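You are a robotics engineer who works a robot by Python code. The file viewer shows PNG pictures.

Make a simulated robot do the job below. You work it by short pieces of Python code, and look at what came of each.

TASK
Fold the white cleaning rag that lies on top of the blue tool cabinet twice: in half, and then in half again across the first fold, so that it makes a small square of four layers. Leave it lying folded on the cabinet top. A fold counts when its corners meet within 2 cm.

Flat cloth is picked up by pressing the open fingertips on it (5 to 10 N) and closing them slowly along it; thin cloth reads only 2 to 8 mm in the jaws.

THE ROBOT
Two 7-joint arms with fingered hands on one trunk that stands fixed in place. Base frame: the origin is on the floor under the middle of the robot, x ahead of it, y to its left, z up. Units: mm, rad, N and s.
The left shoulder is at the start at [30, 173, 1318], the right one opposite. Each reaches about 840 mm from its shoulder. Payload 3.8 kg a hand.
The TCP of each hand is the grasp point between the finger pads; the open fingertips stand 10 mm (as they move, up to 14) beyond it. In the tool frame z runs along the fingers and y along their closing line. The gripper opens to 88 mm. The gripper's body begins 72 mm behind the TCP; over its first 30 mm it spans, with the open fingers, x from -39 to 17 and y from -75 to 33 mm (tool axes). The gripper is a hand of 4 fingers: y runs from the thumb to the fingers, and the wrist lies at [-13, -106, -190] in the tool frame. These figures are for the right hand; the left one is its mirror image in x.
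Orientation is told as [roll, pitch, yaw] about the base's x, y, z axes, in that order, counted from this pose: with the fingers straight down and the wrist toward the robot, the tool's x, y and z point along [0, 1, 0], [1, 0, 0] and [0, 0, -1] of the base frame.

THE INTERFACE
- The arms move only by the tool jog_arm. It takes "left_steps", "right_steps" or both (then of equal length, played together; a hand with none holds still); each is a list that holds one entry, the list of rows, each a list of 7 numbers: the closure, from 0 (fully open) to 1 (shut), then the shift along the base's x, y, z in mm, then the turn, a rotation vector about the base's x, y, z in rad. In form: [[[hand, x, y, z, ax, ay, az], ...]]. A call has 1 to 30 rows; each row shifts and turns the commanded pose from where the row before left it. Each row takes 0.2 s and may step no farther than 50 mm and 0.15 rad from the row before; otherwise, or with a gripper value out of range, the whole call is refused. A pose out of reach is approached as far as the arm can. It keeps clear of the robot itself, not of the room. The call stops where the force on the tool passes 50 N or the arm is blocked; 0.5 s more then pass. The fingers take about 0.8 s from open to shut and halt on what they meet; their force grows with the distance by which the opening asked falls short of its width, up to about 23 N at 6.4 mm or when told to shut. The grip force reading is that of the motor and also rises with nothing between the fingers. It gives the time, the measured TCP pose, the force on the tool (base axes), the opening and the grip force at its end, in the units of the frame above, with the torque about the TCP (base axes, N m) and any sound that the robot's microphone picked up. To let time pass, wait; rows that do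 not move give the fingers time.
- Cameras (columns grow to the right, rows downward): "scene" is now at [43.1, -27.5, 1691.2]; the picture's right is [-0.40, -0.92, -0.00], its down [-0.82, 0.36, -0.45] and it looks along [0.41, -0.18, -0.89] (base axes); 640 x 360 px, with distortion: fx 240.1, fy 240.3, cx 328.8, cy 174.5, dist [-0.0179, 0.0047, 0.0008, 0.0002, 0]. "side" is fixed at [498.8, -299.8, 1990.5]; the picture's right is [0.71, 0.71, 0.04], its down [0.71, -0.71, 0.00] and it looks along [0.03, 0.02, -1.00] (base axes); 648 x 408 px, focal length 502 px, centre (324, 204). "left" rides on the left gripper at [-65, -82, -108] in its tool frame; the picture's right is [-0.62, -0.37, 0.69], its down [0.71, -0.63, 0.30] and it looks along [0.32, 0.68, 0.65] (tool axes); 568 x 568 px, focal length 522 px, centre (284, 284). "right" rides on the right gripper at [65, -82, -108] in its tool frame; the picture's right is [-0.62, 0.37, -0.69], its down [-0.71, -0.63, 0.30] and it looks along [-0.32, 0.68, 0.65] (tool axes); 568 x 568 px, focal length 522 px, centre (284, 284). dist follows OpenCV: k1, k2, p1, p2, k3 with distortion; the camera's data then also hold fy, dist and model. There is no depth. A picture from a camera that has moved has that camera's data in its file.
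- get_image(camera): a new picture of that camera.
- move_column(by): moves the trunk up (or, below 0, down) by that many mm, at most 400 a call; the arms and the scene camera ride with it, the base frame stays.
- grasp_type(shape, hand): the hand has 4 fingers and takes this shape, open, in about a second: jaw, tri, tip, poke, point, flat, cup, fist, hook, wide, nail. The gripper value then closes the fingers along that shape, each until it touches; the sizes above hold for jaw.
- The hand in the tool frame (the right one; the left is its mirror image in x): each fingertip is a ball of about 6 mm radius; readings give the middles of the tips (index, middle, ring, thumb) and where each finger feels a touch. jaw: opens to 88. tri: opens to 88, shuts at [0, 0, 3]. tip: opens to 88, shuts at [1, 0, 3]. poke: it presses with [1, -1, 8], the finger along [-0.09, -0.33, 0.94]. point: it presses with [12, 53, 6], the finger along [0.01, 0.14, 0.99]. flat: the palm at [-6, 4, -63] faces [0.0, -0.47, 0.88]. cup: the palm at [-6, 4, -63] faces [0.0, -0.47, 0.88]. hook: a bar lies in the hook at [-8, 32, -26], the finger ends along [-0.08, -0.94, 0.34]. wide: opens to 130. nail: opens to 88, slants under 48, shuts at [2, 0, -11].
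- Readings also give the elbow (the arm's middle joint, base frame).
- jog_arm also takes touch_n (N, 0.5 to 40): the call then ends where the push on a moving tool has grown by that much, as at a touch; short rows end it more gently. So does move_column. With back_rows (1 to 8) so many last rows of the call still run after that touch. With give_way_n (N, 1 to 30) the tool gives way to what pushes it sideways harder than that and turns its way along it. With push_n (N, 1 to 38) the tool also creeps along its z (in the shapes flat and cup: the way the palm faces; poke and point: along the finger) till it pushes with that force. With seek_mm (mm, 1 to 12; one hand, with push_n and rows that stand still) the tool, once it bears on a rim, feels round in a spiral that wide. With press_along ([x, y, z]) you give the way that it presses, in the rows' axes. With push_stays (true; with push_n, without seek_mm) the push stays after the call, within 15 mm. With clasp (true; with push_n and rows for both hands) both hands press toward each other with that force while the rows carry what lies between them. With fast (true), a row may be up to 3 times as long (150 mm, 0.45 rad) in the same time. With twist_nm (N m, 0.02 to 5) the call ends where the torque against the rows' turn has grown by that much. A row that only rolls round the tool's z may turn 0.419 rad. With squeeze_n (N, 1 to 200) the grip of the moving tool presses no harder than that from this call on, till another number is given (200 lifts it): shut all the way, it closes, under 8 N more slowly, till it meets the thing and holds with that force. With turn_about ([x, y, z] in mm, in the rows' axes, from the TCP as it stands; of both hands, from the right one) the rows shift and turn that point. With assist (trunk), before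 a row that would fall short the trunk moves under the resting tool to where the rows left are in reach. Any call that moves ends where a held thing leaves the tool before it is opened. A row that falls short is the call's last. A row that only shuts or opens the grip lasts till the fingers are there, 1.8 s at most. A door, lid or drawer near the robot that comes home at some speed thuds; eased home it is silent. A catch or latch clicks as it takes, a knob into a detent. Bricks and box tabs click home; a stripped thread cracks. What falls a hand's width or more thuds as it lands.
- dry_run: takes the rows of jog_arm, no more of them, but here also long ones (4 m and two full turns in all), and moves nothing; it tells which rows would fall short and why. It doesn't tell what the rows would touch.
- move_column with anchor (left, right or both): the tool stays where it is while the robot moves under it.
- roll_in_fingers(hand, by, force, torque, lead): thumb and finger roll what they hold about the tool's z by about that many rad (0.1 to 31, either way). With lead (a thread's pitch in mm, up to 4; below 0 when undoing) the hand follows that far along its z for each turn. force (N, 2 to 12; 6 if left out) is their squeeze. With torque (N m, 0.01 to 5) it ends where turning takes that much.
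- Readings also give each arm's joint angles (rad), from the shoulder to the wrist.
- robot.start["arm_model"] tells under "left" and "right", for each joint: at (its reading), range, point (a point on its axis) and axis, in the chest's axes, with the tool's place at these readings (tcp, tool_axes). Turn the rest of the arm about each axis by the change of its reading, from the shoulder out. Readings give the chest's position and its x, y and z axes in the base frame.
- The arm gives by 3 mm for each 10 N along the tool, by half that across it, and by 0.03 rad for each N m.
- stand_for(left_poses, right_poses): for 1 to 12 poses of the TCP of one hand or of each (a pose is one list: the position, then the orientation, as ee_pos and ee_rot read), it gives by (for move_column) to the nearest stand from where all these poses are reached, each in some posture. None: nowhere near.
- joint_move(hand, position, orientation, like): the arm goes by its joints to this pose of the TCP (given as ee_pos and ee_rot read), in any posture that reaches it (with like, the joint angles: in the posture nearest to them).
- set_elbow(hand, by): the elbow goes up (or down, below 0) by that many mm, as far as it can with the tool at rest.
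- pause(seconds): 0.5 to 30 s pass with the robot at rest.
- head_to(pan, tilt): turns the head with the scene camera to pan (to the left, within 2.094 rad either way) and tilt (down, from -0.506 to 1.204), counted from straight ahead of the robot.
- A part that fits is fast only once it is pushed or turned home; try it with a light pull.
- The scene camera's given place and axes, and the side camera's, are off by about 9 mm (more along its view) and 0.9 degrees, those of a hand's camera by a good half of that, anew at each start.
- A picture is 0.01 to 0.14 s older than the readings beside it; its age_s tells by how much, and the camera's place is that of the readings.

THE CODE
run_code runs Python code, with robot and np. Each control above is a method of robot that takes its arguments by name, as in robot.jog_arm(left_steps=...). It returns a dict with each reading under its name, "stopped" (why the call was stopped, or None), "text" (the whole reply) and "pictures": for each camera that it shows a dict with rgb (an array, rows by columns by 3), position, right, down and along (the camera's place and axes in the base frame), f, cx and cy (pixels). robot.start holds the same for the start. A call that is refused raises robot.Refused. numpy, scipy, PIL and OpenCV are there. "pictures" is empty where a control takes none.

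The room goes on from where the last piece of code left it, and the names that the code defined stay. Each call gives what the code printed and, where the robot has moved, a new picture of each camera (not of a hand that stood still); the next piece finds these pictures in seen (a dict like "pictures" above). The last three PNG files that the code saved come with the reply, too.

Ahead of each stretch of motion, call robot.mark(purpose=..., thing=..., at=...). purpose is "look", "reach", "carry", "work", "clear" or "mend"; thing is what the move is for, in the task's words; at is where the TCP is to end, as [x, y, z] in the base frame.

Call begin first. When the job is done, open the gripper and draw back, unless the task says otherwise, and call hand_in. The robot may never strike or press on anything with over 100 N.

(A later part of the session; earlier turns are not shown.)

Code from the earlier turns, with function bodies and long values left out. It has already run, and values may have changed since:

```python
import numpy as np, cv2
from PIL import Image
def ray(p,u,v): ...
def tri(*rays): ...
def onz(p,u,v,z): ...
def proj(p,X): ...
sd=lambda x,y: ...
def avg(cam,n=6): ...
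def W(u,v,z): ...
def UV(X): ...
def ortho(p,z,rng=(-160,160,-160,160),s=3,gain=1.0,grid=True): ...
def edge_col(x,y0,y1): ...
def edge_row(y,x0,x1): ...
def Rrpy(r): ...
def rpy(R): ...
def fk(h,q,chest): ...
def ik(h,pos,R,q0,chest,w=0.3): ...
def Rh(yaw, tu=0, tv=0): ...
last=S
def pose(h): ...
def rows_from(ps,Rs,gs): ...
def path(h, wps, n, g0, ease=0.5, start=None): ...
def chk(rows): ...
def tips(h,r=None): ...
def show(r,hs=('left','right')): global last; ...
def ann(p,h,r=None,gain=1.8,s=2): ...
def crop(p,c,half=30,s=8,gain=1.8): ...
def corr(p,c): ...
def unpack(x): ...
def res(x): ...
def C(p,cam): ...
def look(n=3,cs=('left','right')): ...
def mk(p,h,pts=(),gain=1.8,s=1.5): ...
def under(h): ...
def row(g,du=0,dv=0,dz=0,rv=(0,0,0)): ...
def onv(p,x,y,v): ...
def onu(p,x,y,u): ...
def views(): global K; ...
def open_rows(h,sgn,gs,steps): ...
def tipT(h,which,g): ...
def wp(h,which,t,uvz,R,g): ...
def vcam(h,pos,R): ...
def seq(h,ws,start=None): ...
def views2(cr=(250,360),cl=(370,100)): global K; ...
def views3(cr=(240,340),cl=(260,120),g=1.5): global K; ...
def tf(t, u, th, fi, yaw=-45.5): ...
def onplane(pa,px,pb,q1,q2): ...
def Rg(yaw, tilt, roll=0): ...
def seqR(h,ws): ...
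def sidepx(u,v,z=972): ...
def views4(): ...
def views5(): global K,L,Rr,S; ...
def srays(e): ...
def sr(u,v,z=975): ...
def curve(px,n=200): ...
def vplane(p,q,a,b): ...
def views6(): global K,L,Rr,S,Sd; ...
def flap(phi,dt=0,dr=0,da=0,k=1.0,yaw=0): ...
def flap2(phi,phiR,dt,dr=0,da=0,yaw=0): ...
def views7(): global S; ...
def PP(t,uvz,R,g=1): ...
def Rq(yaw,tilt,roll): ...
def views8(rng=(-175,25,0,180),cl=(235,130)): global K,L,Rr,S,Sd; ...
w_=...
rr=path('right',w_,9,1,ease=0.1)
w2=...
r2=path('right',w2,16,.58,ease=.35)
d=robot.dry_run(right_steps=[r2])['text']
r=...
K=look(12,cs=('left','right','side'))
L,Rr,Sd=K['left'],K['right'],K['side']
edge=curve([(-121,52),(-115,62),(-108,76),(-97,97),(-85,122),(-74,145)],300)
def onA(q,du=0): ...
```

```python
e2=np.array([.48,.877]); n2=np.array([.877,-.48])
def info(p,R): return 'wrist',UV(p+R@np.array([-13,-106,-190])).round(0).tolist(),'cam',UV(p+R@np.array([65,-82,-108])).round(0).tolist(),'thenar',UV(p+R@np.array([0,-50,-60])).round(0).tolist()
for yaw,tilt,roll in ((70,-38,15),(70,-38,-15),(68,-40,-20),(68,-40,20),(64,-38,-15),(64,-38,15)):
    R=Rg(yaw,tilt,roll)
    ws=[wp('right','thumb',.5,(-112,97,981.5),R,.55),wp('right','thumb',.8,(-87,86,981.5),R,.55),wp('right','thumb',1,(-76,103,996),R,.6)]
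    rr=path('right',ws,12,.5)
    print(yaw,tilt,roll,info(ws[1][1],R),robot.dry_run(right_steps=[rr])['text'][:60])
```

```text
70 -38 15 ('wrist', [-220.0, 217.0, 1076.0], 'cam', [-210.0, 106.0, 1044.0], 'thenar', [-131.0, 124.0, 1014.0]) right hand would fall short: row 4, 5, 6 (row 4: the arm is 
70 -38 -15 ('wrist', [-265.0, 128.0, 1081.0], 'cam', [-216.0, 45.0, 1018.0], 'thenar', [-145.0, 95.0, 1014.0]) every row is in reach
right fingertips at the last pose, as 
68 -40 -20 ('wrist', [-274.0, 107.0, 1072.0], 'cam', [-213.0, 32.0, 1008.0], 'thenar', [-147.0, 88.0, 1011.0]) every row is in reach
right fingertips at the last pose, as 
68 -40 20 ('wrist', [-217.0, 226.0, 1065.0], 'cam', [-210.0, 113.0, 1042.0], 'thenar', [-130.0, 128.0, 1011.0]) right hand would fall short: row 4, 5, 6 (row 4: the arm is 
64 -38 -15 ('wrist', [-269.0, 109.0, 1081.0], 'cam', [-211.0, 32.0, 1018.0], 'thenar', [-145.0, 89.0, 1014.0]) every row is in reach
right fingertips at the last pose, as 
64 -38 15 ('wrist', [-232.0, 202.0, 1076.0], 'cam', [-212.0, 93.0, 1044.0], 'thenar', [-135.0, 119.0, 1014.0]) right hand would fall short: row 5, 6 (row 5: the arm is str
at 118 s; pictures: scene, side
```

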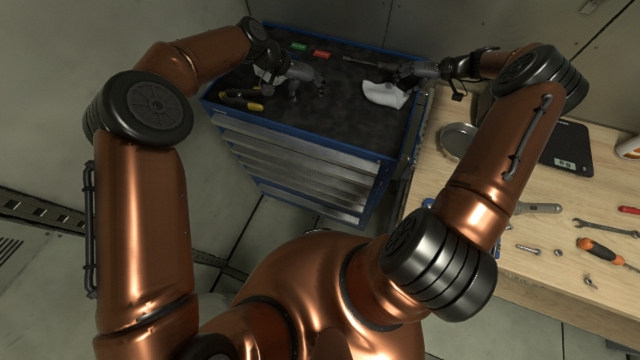

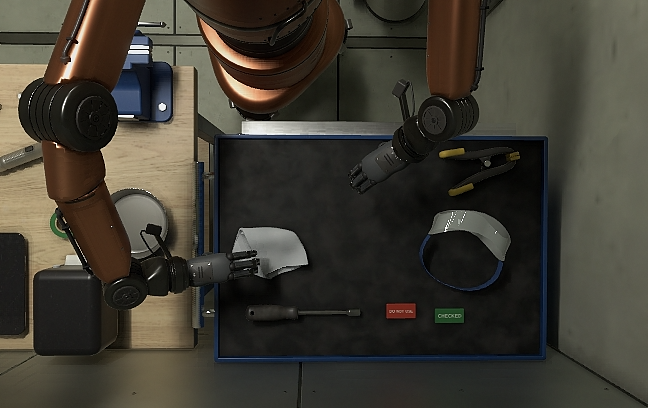

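```python
RI=Rg(70,-38,-12); gI=.55
ws=[wp('right','thumb',.55,(-124,100,988),Rg(63,-35,-8),.53),wp('right','thumb',1,(-111,96,982),RI,gI)]
rr=path('right',ws,8,.5,ease=.4); print(chk(rr))
d=robot.dry_run(right_steps=[rr])['text']; print(d)
if d.startswith('every row'):
    robot.mark(purpose='mend',thing='white cleaning rag',at=[float(x) for x in ws[-1][1]])
    r=robot.jog_arm(right_steps=[rr]); show(r,('right',)); views8(rng=(-160,50,20,180))
    Image.fromarray(mk(Rr,None,gain=1.4,s=2)).save('a.png')
```

```text
(np.float64(4.6), np.float64(0.063))
every row is in reach
right fingertips at the last pose, as now bent (base frame): [[497.0, -422.0, 1016.0], [510.0, -429.0, 1019.0], [520.0, -437.0, 1023.0], [486.0, -467.0, 983.0]]
t 120.3 stopped None
right uvz [ -91.9   85.  1001. ] rot [-12.1 -38.   70. ] F [-0.5, -0.4, 0.2] w 40.9 gf 0.0 q [1.03, 1.155, 0.326, 0.815, 0.684, 1.525, -2.344] elb [-303. -120. 1224.]
   tips [[-72.9, 71.7, 1013.6], [-68.3, 86.1, 1016.2], [-65.5, 97.6, 1022.3], [-110.3, 93.9, 983.0]]
at 120 s; pictures: scene, right, side, b.png, c.png, a.png
```

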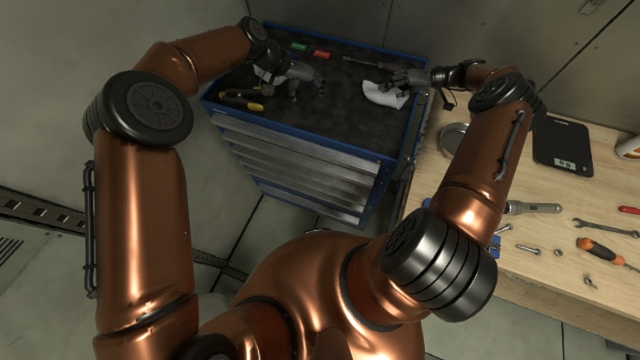

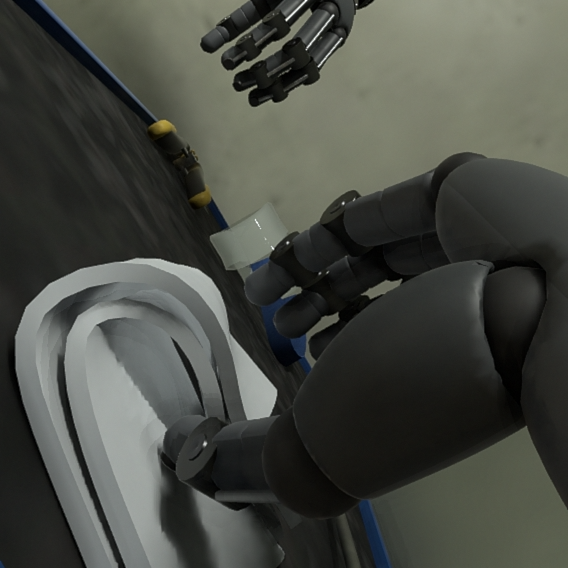

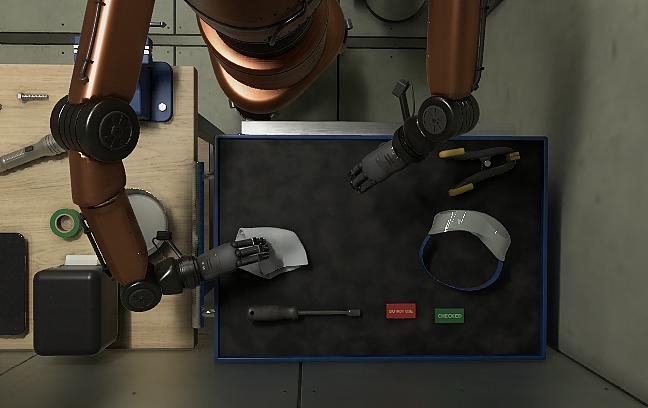

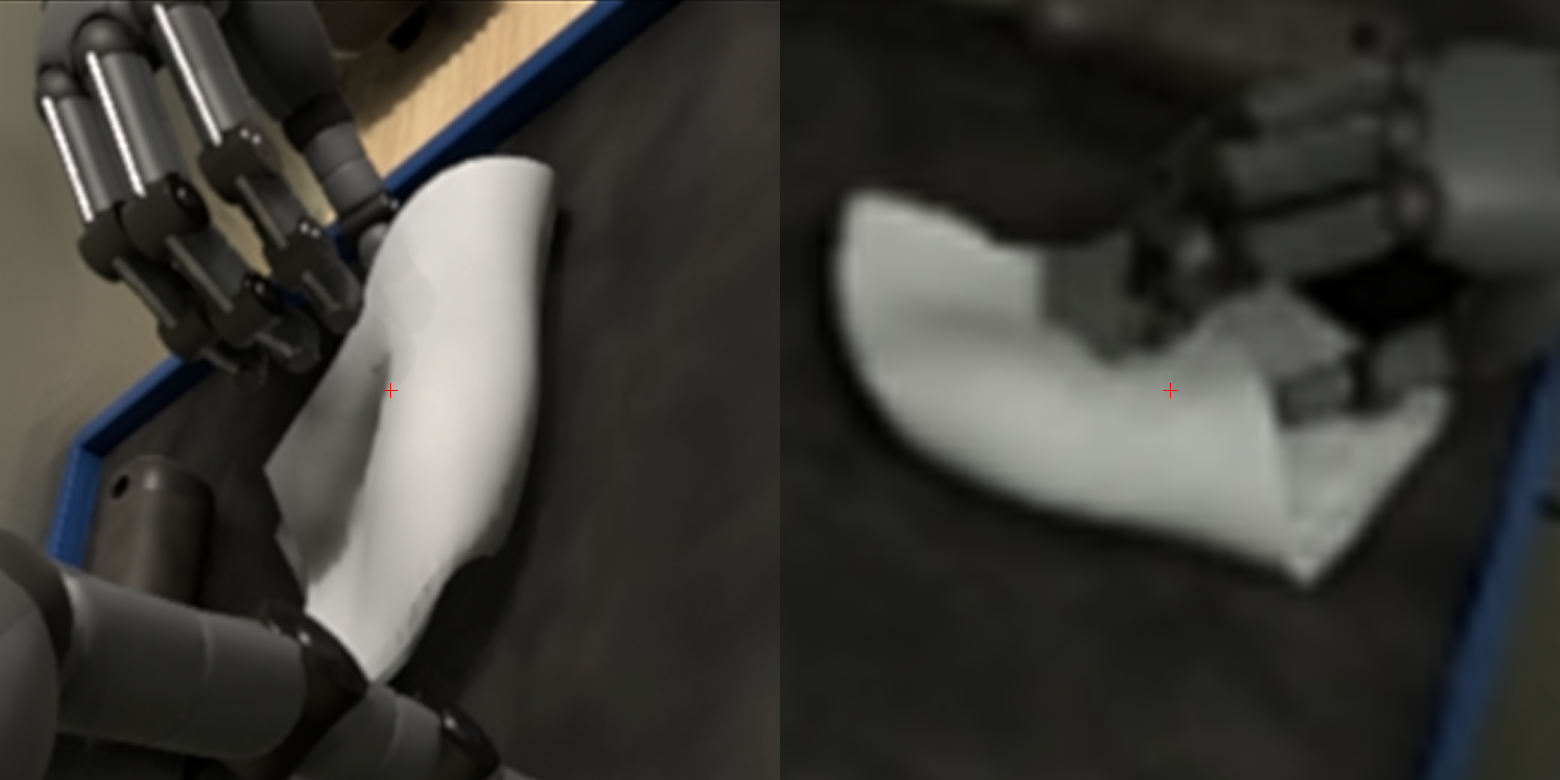

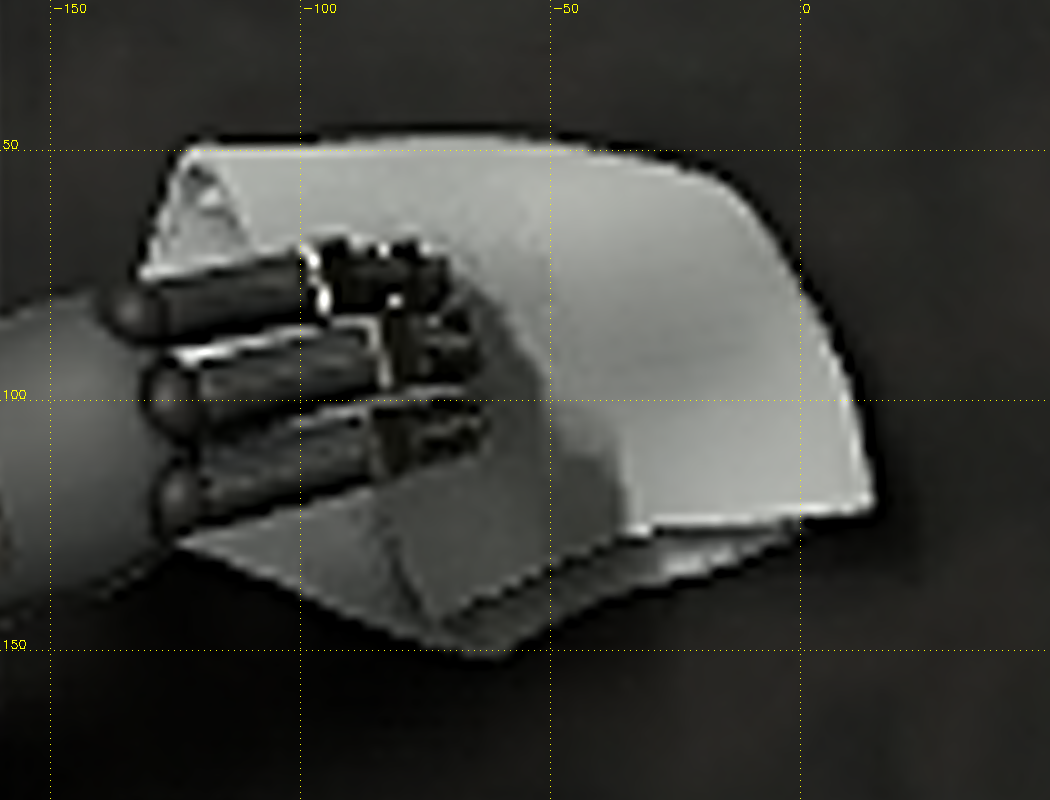

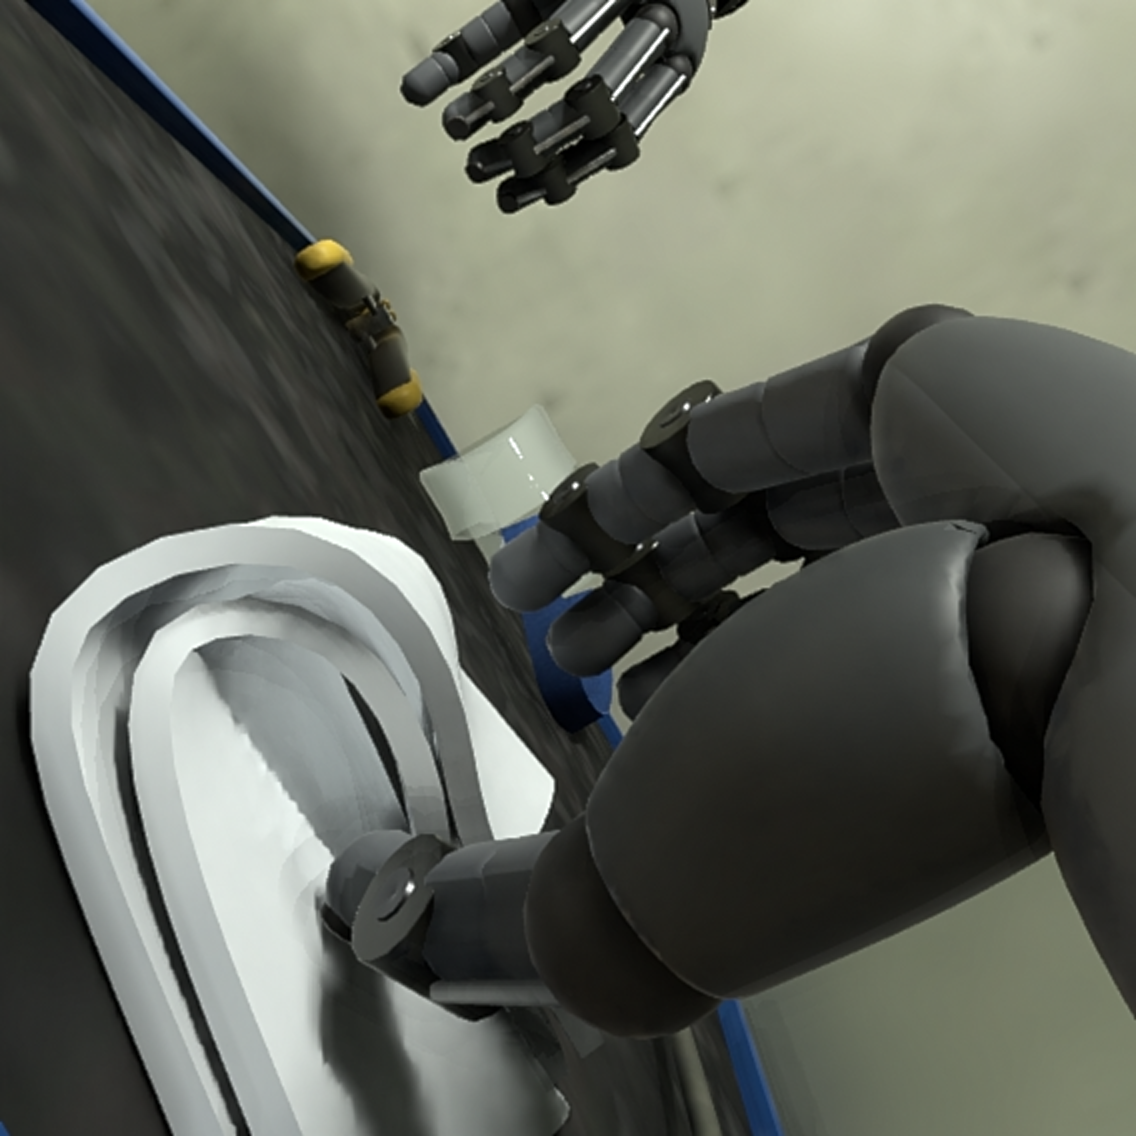

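```python
gI=.5
ws=[wp('right','thumb',.25,(-101,87,983),RI,.52),wp('right','thumb',.5,(-87,82,984.5),RI,gI),wp('right','thumb',.75,(-80,92,990),RI,gI),wp('right','thumb',1,(-74,103,998),Rg(70,-42,-12),gI)]
rr=path('right',ws,13,.55,ease=.2); print(chk(rr))
d=robot.dry_run(right_steps=[rr])['text']; print(d)
if d.startswith('every row'):
    robot.mark(purpose='mend',thing='white cleaning rag',at=[float(x) for x in ws[-1][1]])
    r=robot.jog_arm(right_steps=[rr]); show(r,('right',)); views8(rng=(-160,50,20,180))
    Image.fromarray(mk(Rr,None,gain=1.4,s=2)).save('a.png')
```

```text
(np.float64(6.4), np.float64(0.021))
every row is in reach
right fingertips at the last pose, as now bent (base frame): [[527.0, -406.0, 1034.0], [541.0, -413.0, 1037.0], [551.0, -420.0, 1042.0], [518.0, -446.0, 1000.0]]
t 123.5 stopped None
right uvz [ -57.8   95.2 1019.3] rot [-12.4 -42.   70. ] F [0.0, -0.4, 0.4] w 43.4 gf 0.1 q [0.977, 1.206, 0.365, 0.721, 0.717, 1.55, -2.269] elb [-285. -113. 1208.]
   tips [[-38.4, 80.9, 1035.1], [-34.6, 95.9, 1037.6], [-32.4, 108.7, 1041.9], [-75.9, 102.8, 998.9]]
at 123 s; pictures: scene, right, side, b.png, c.png, a.png
```

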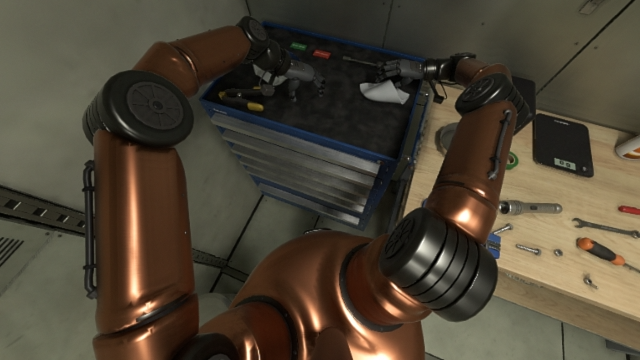

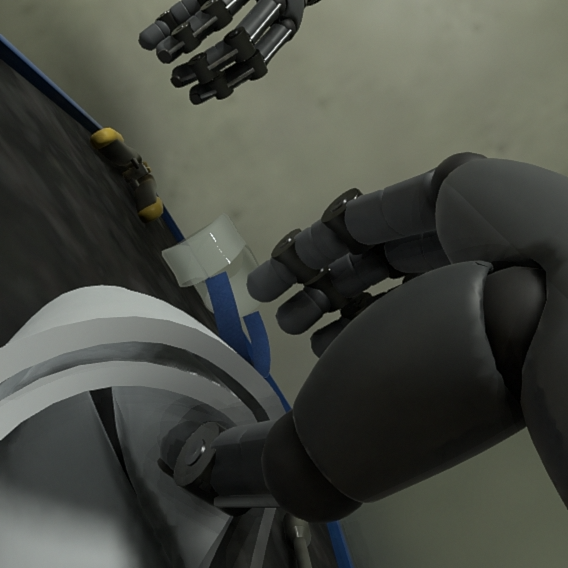

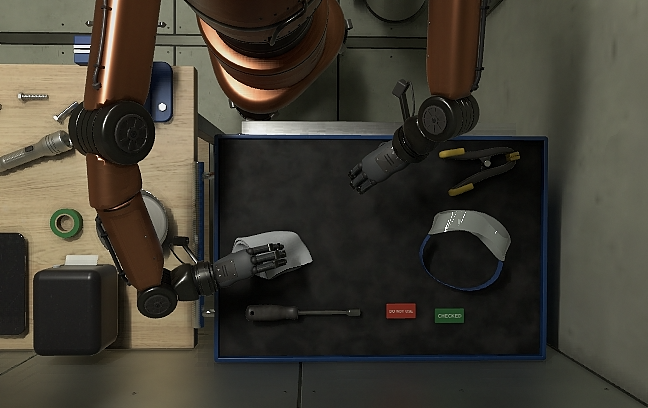

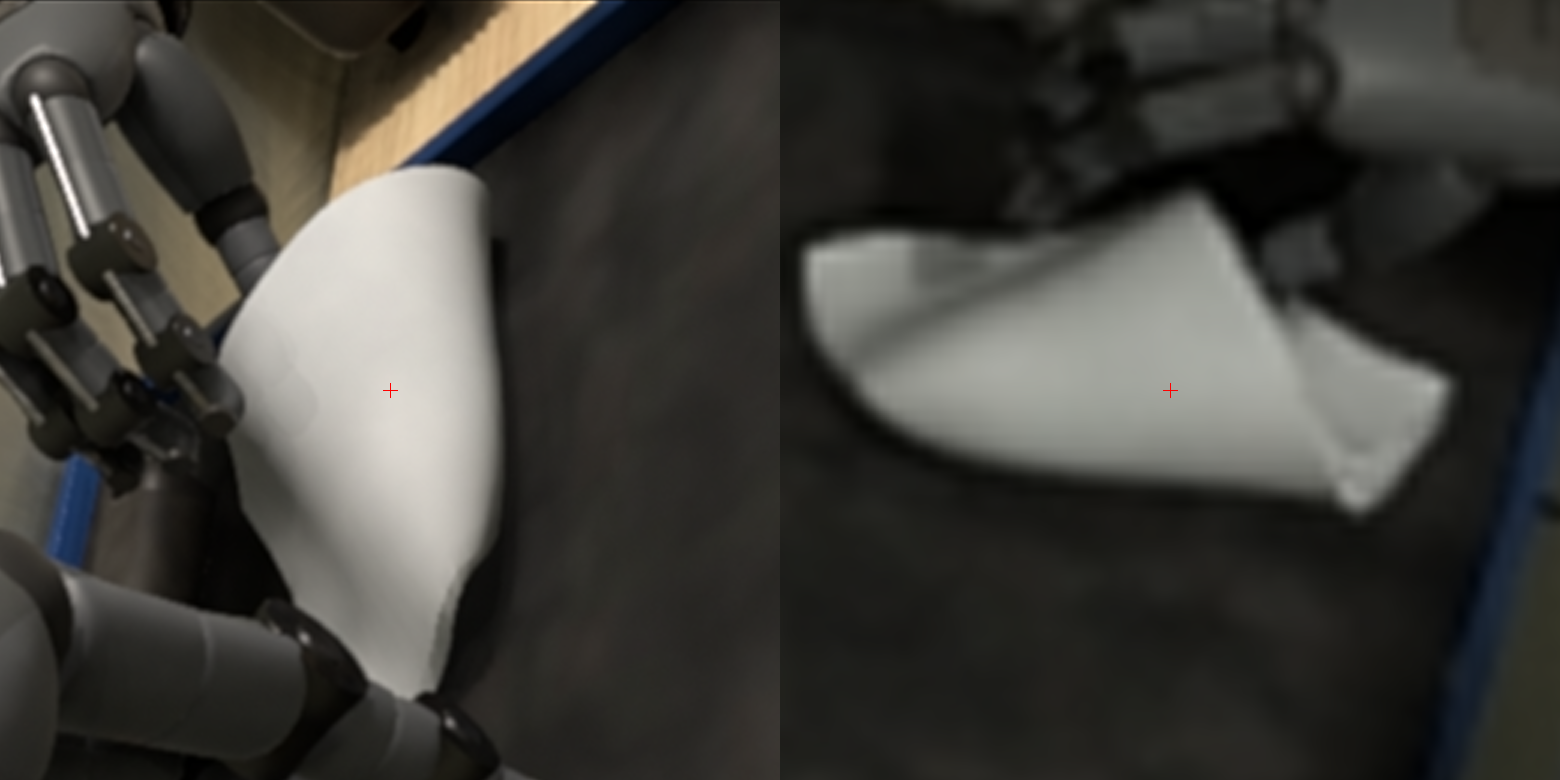

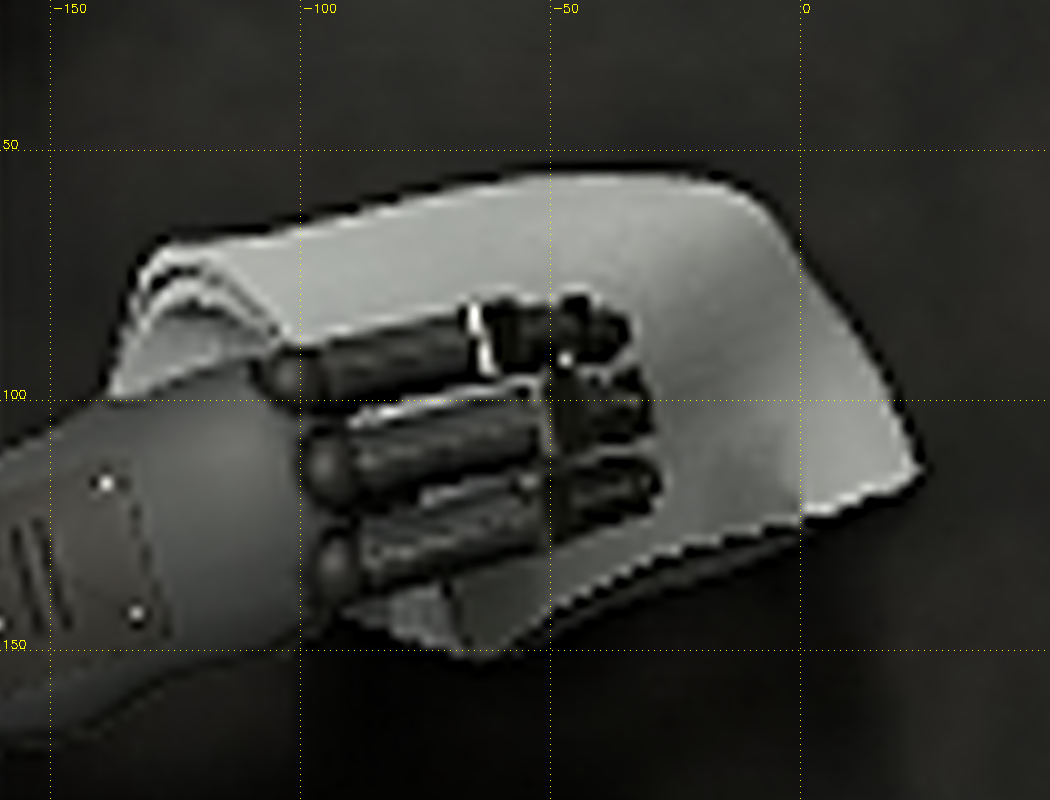

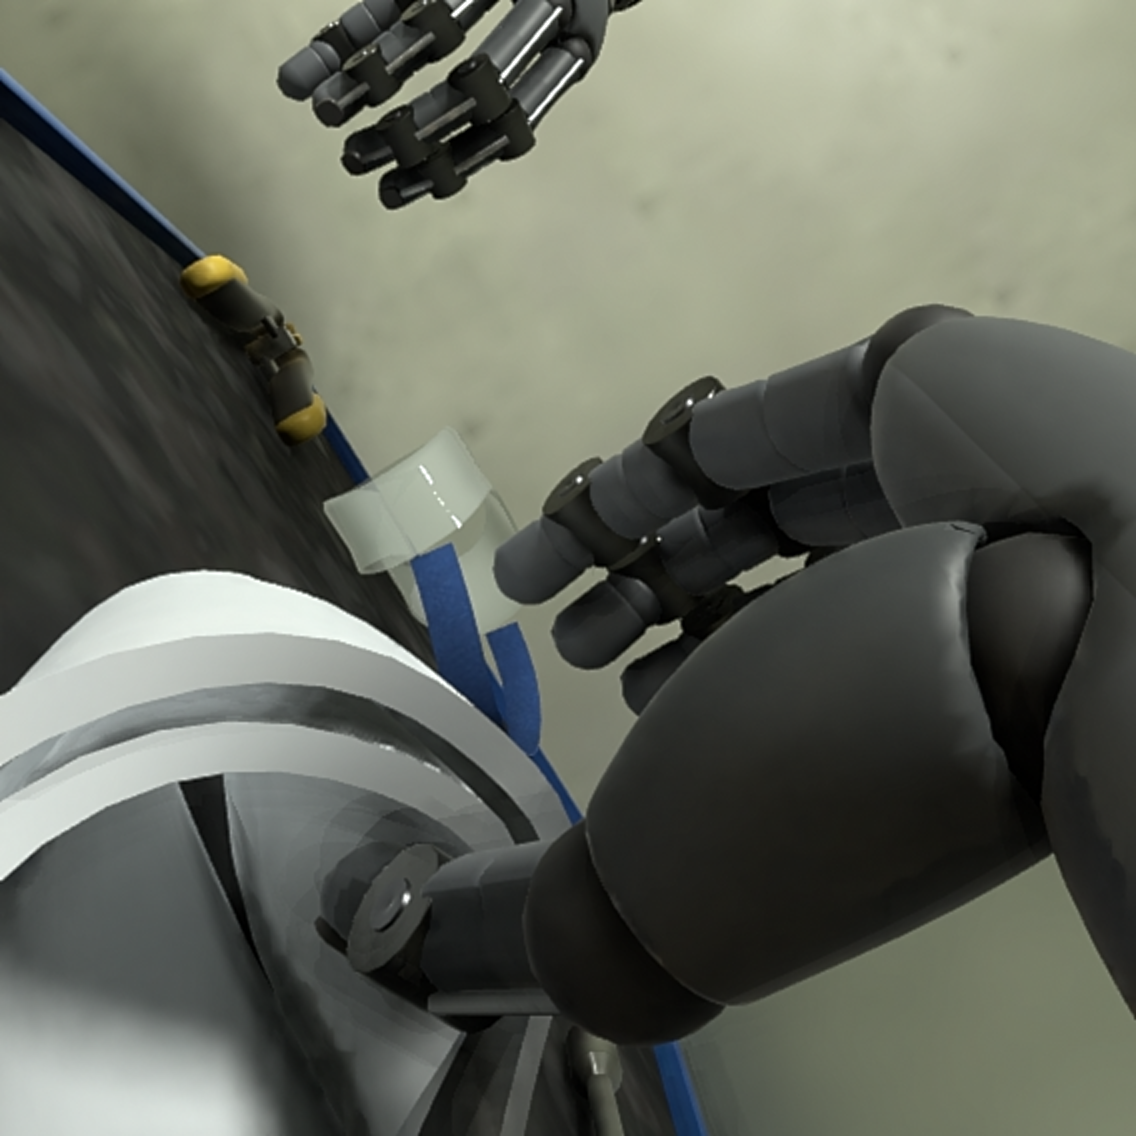

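```python
R3=pose('right')[1]; th=UV(tips('right')[3])
w3=wp('right','thumb',1,(th[0],th[1],th[2]+3),R3,.95)
rr=path('right',[w3],7,.5,ease=0)
rr+=[row(1),row(1)]
print(np.round(rr,2))
d=robot.dry_run(right_steps=[rr])['text']; print(d)
if d.startswith('every row'):
    robot.mark(purpose='mend',thing='white cleaning rag',at=[float(x) for x in w3[1]])
    r=robot.jog_arm(right_steps=[rr],squeeze_n=8); show(r,('right',)); views8(rng=(-160,50,20,180))
    Image.fromarray(mk(Rr,None,gain=1.4,s=2)).save('a.png')
```

```text
[[ 0.56 -0.93 -1.97 -1.36  0.    0.    0.  ]
 [ 0.63 -0.93 -1.97 -1.36  0.    0.    0.  ]
 [ 0.69 -0.93 -1.97 -1.36  0.    0.    0.  ]
 [ 0.76 -0.93 -1.97 -1.36  0.    0.    0.  ]
 [ 0.82 -0.93 -1.97 -1.36  0.    0.    0.  ]
 [ 0.89 -0.93 -1.97 -1.36  0.    0.    0.  ]
 [ 0.95 -0.93 -1.97 -1.36  0.    0.    0.  ]
 [ 1.    0.    0.    0.    0.    0.    0.  ]
 [ 1.    0.    0.    0.    0.    0.    0.  ]]
every row is in reach
right fingertips at the last pose, as now bent (base frame): [[522.0, -419.0, 1026.0], [535.0, -426.0, 1028.0], [545.0, -433.0, 1032.0], [511.0, -461.0, 990.0]]
t 126.0 stopped None
right uvz [ -71.1  100.9 1010.6] rot [-12.4 -42.   70. ] F [-0.1, 0.4, 0.5] w 6.9 gf 8.0 q [0.976, 1.274, 0.358, 0.588, 0.709, 1.616, -2.241] elb [-278. -116. 1188.]
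   tips [[-66.4, 93.8, 1012.1], [-62.5, 107.9, 1013.0], [-61.7, 123.3, 1015.7], [-76.6, 103.3, 1002.4]]
at 126 s; pictures: scene, right, side, b.png, c.png, a.png
```

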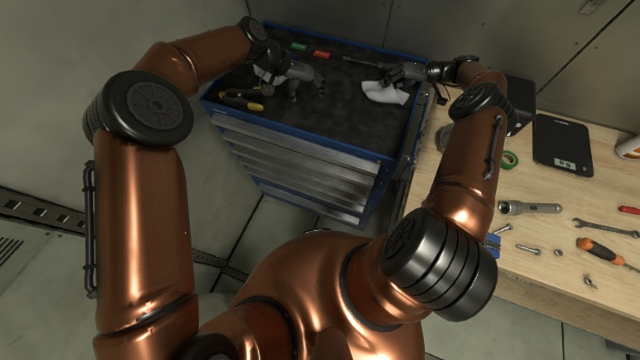

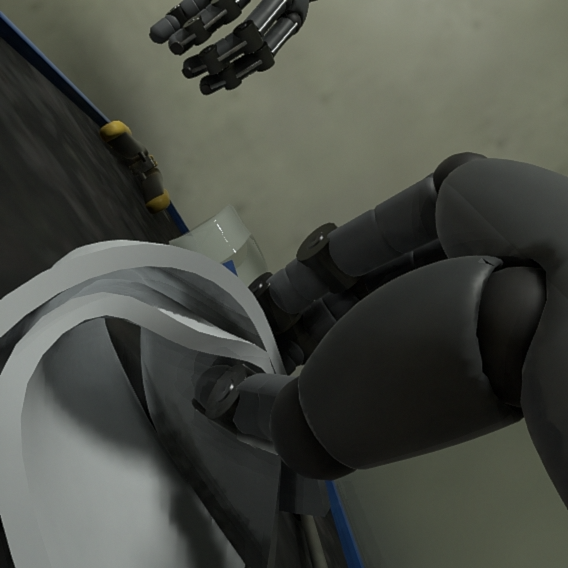

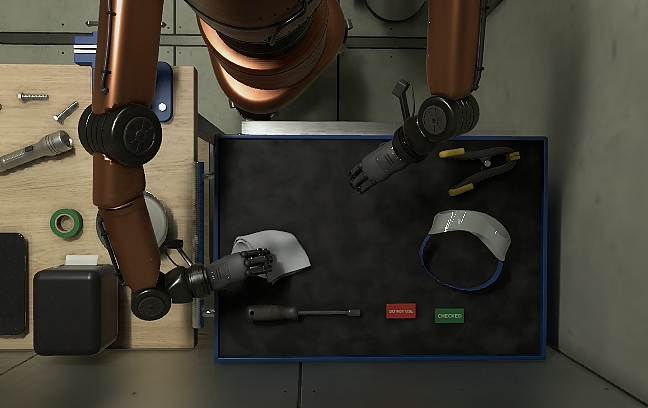

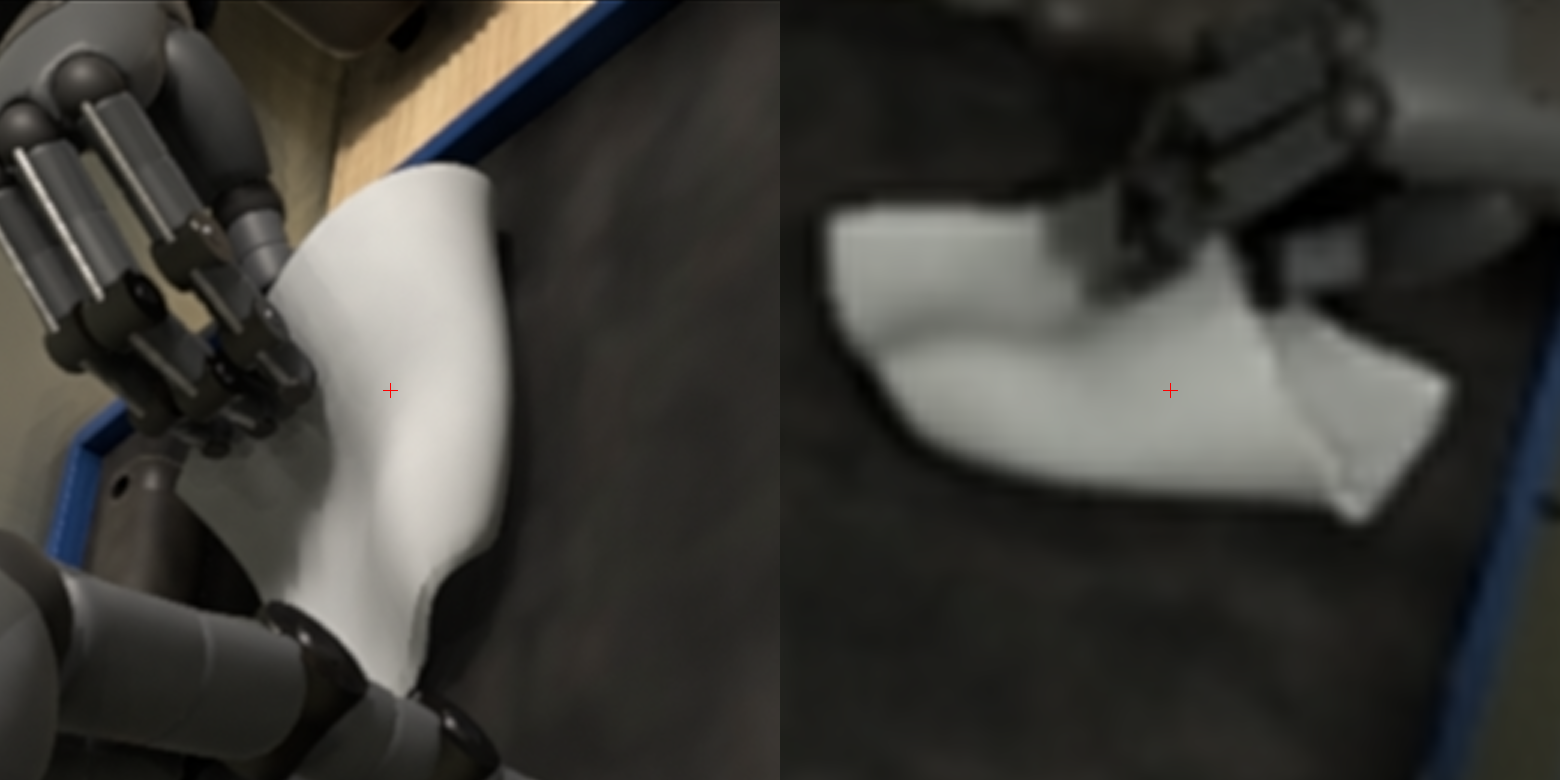

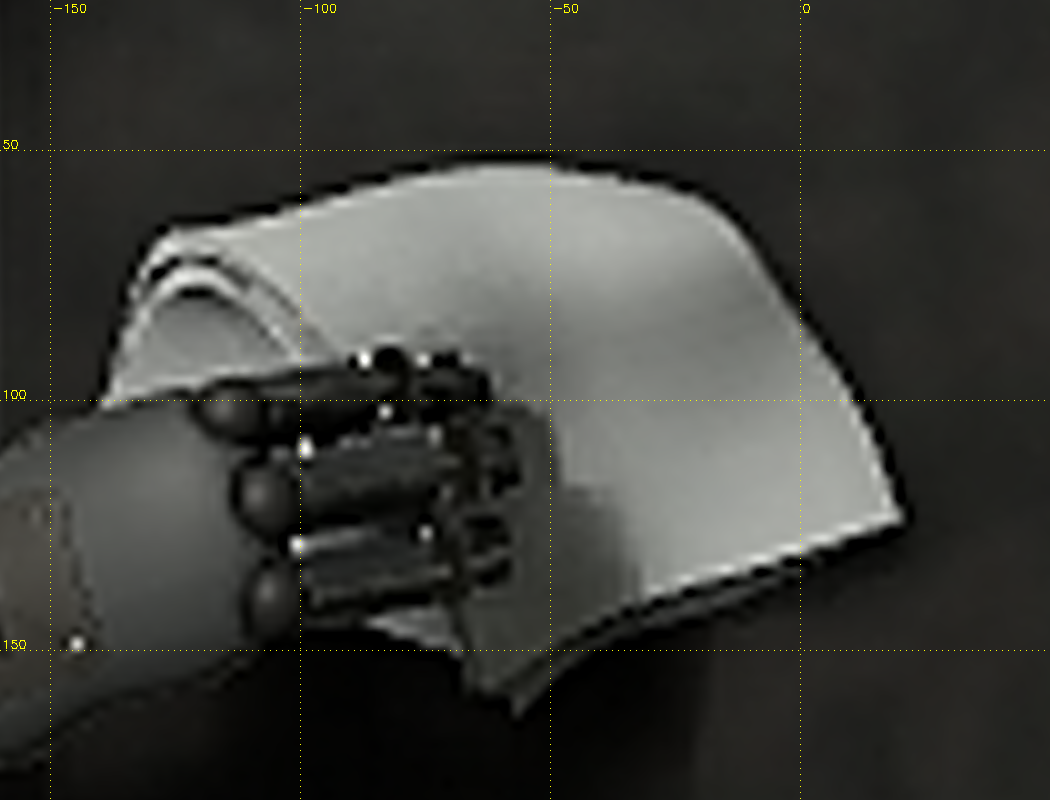

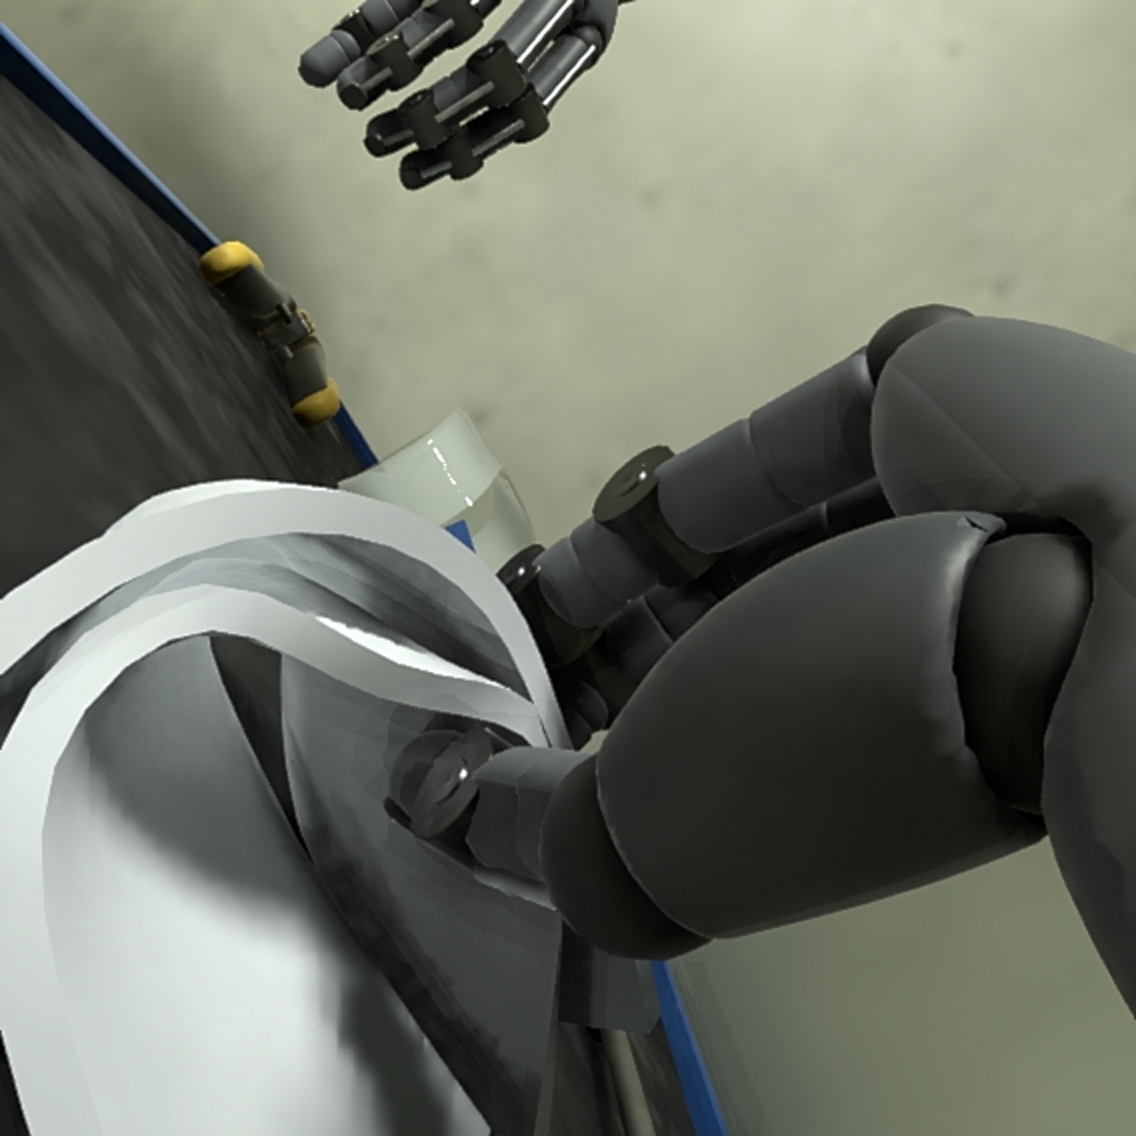

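```python
views8()
print(last['text'])
```

```text
time: 126.0
left_ee_pos: [538.5, -175.9, 1057.0]
left_ee_rot: [0.04, -0.036, -1.71]
left_ft_force: [0.4, 0.3, -0.1]
left_mean force: [0.17, -0.3, -0.16]
left_wrist_torque: [-0.02, 0.04, 0.0]
left_grip_width: 63.3
left_grasp_force: 0.0
left_shape: jaw
left_fingertips: [[-5.2, 38.1, 4.0], [9.8, 38.1, 3.0], [23.3, 37.9, 0.0], [0.4, -38.3, 2.1]]
left_joint angles: [-0.279, 1.222, 0.295, 0.988, 0.065, 0.876, -1.379]
left_elbow: [330.9, 107.0, 1323.4]
right_ee_pos: [518.1, -441.6, 1010.6]
right_ee_rot: [-0.216, -0.733, 1.222]
right_ft_force: [-0.1, 0.4, 0.5]
right_mean force: [0.16, -0.51, -0.24]
right_wrist_torque: [-0.01, -0.03, 0.01]
right_grip_width: 6.9
right_grasp_force: 8.0
right_shape: jaw
right_fingertips: [[5.2, 6.4, 2.7], [-9.4, 5.2, 3.5], [-24.6, 2.7, 0.8], [0.6, -10.0, 2.0]]
right_joint angles: [0.976, 1.274, 0.358, 0.588, 0.709, 1.616, -2.241]
right_elbow: [218.7, -434.7, 1188.4]
right joints allow a turn about the tool's z of: [4.189, 0.0]
trunk travel left (down, up): [-225.0, 365.0]
chest position: [1.0, -0.5, 1222.7]
chest axes: [[1.0, 0.0, -0.0003], [0.0, 1.0, 0.0002], [0.0003, -0.0002, 1.0]]
head pan, tilt: [-0.408, 1.107]
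at 126 s; pictures: a.png, b.png, c.png
```

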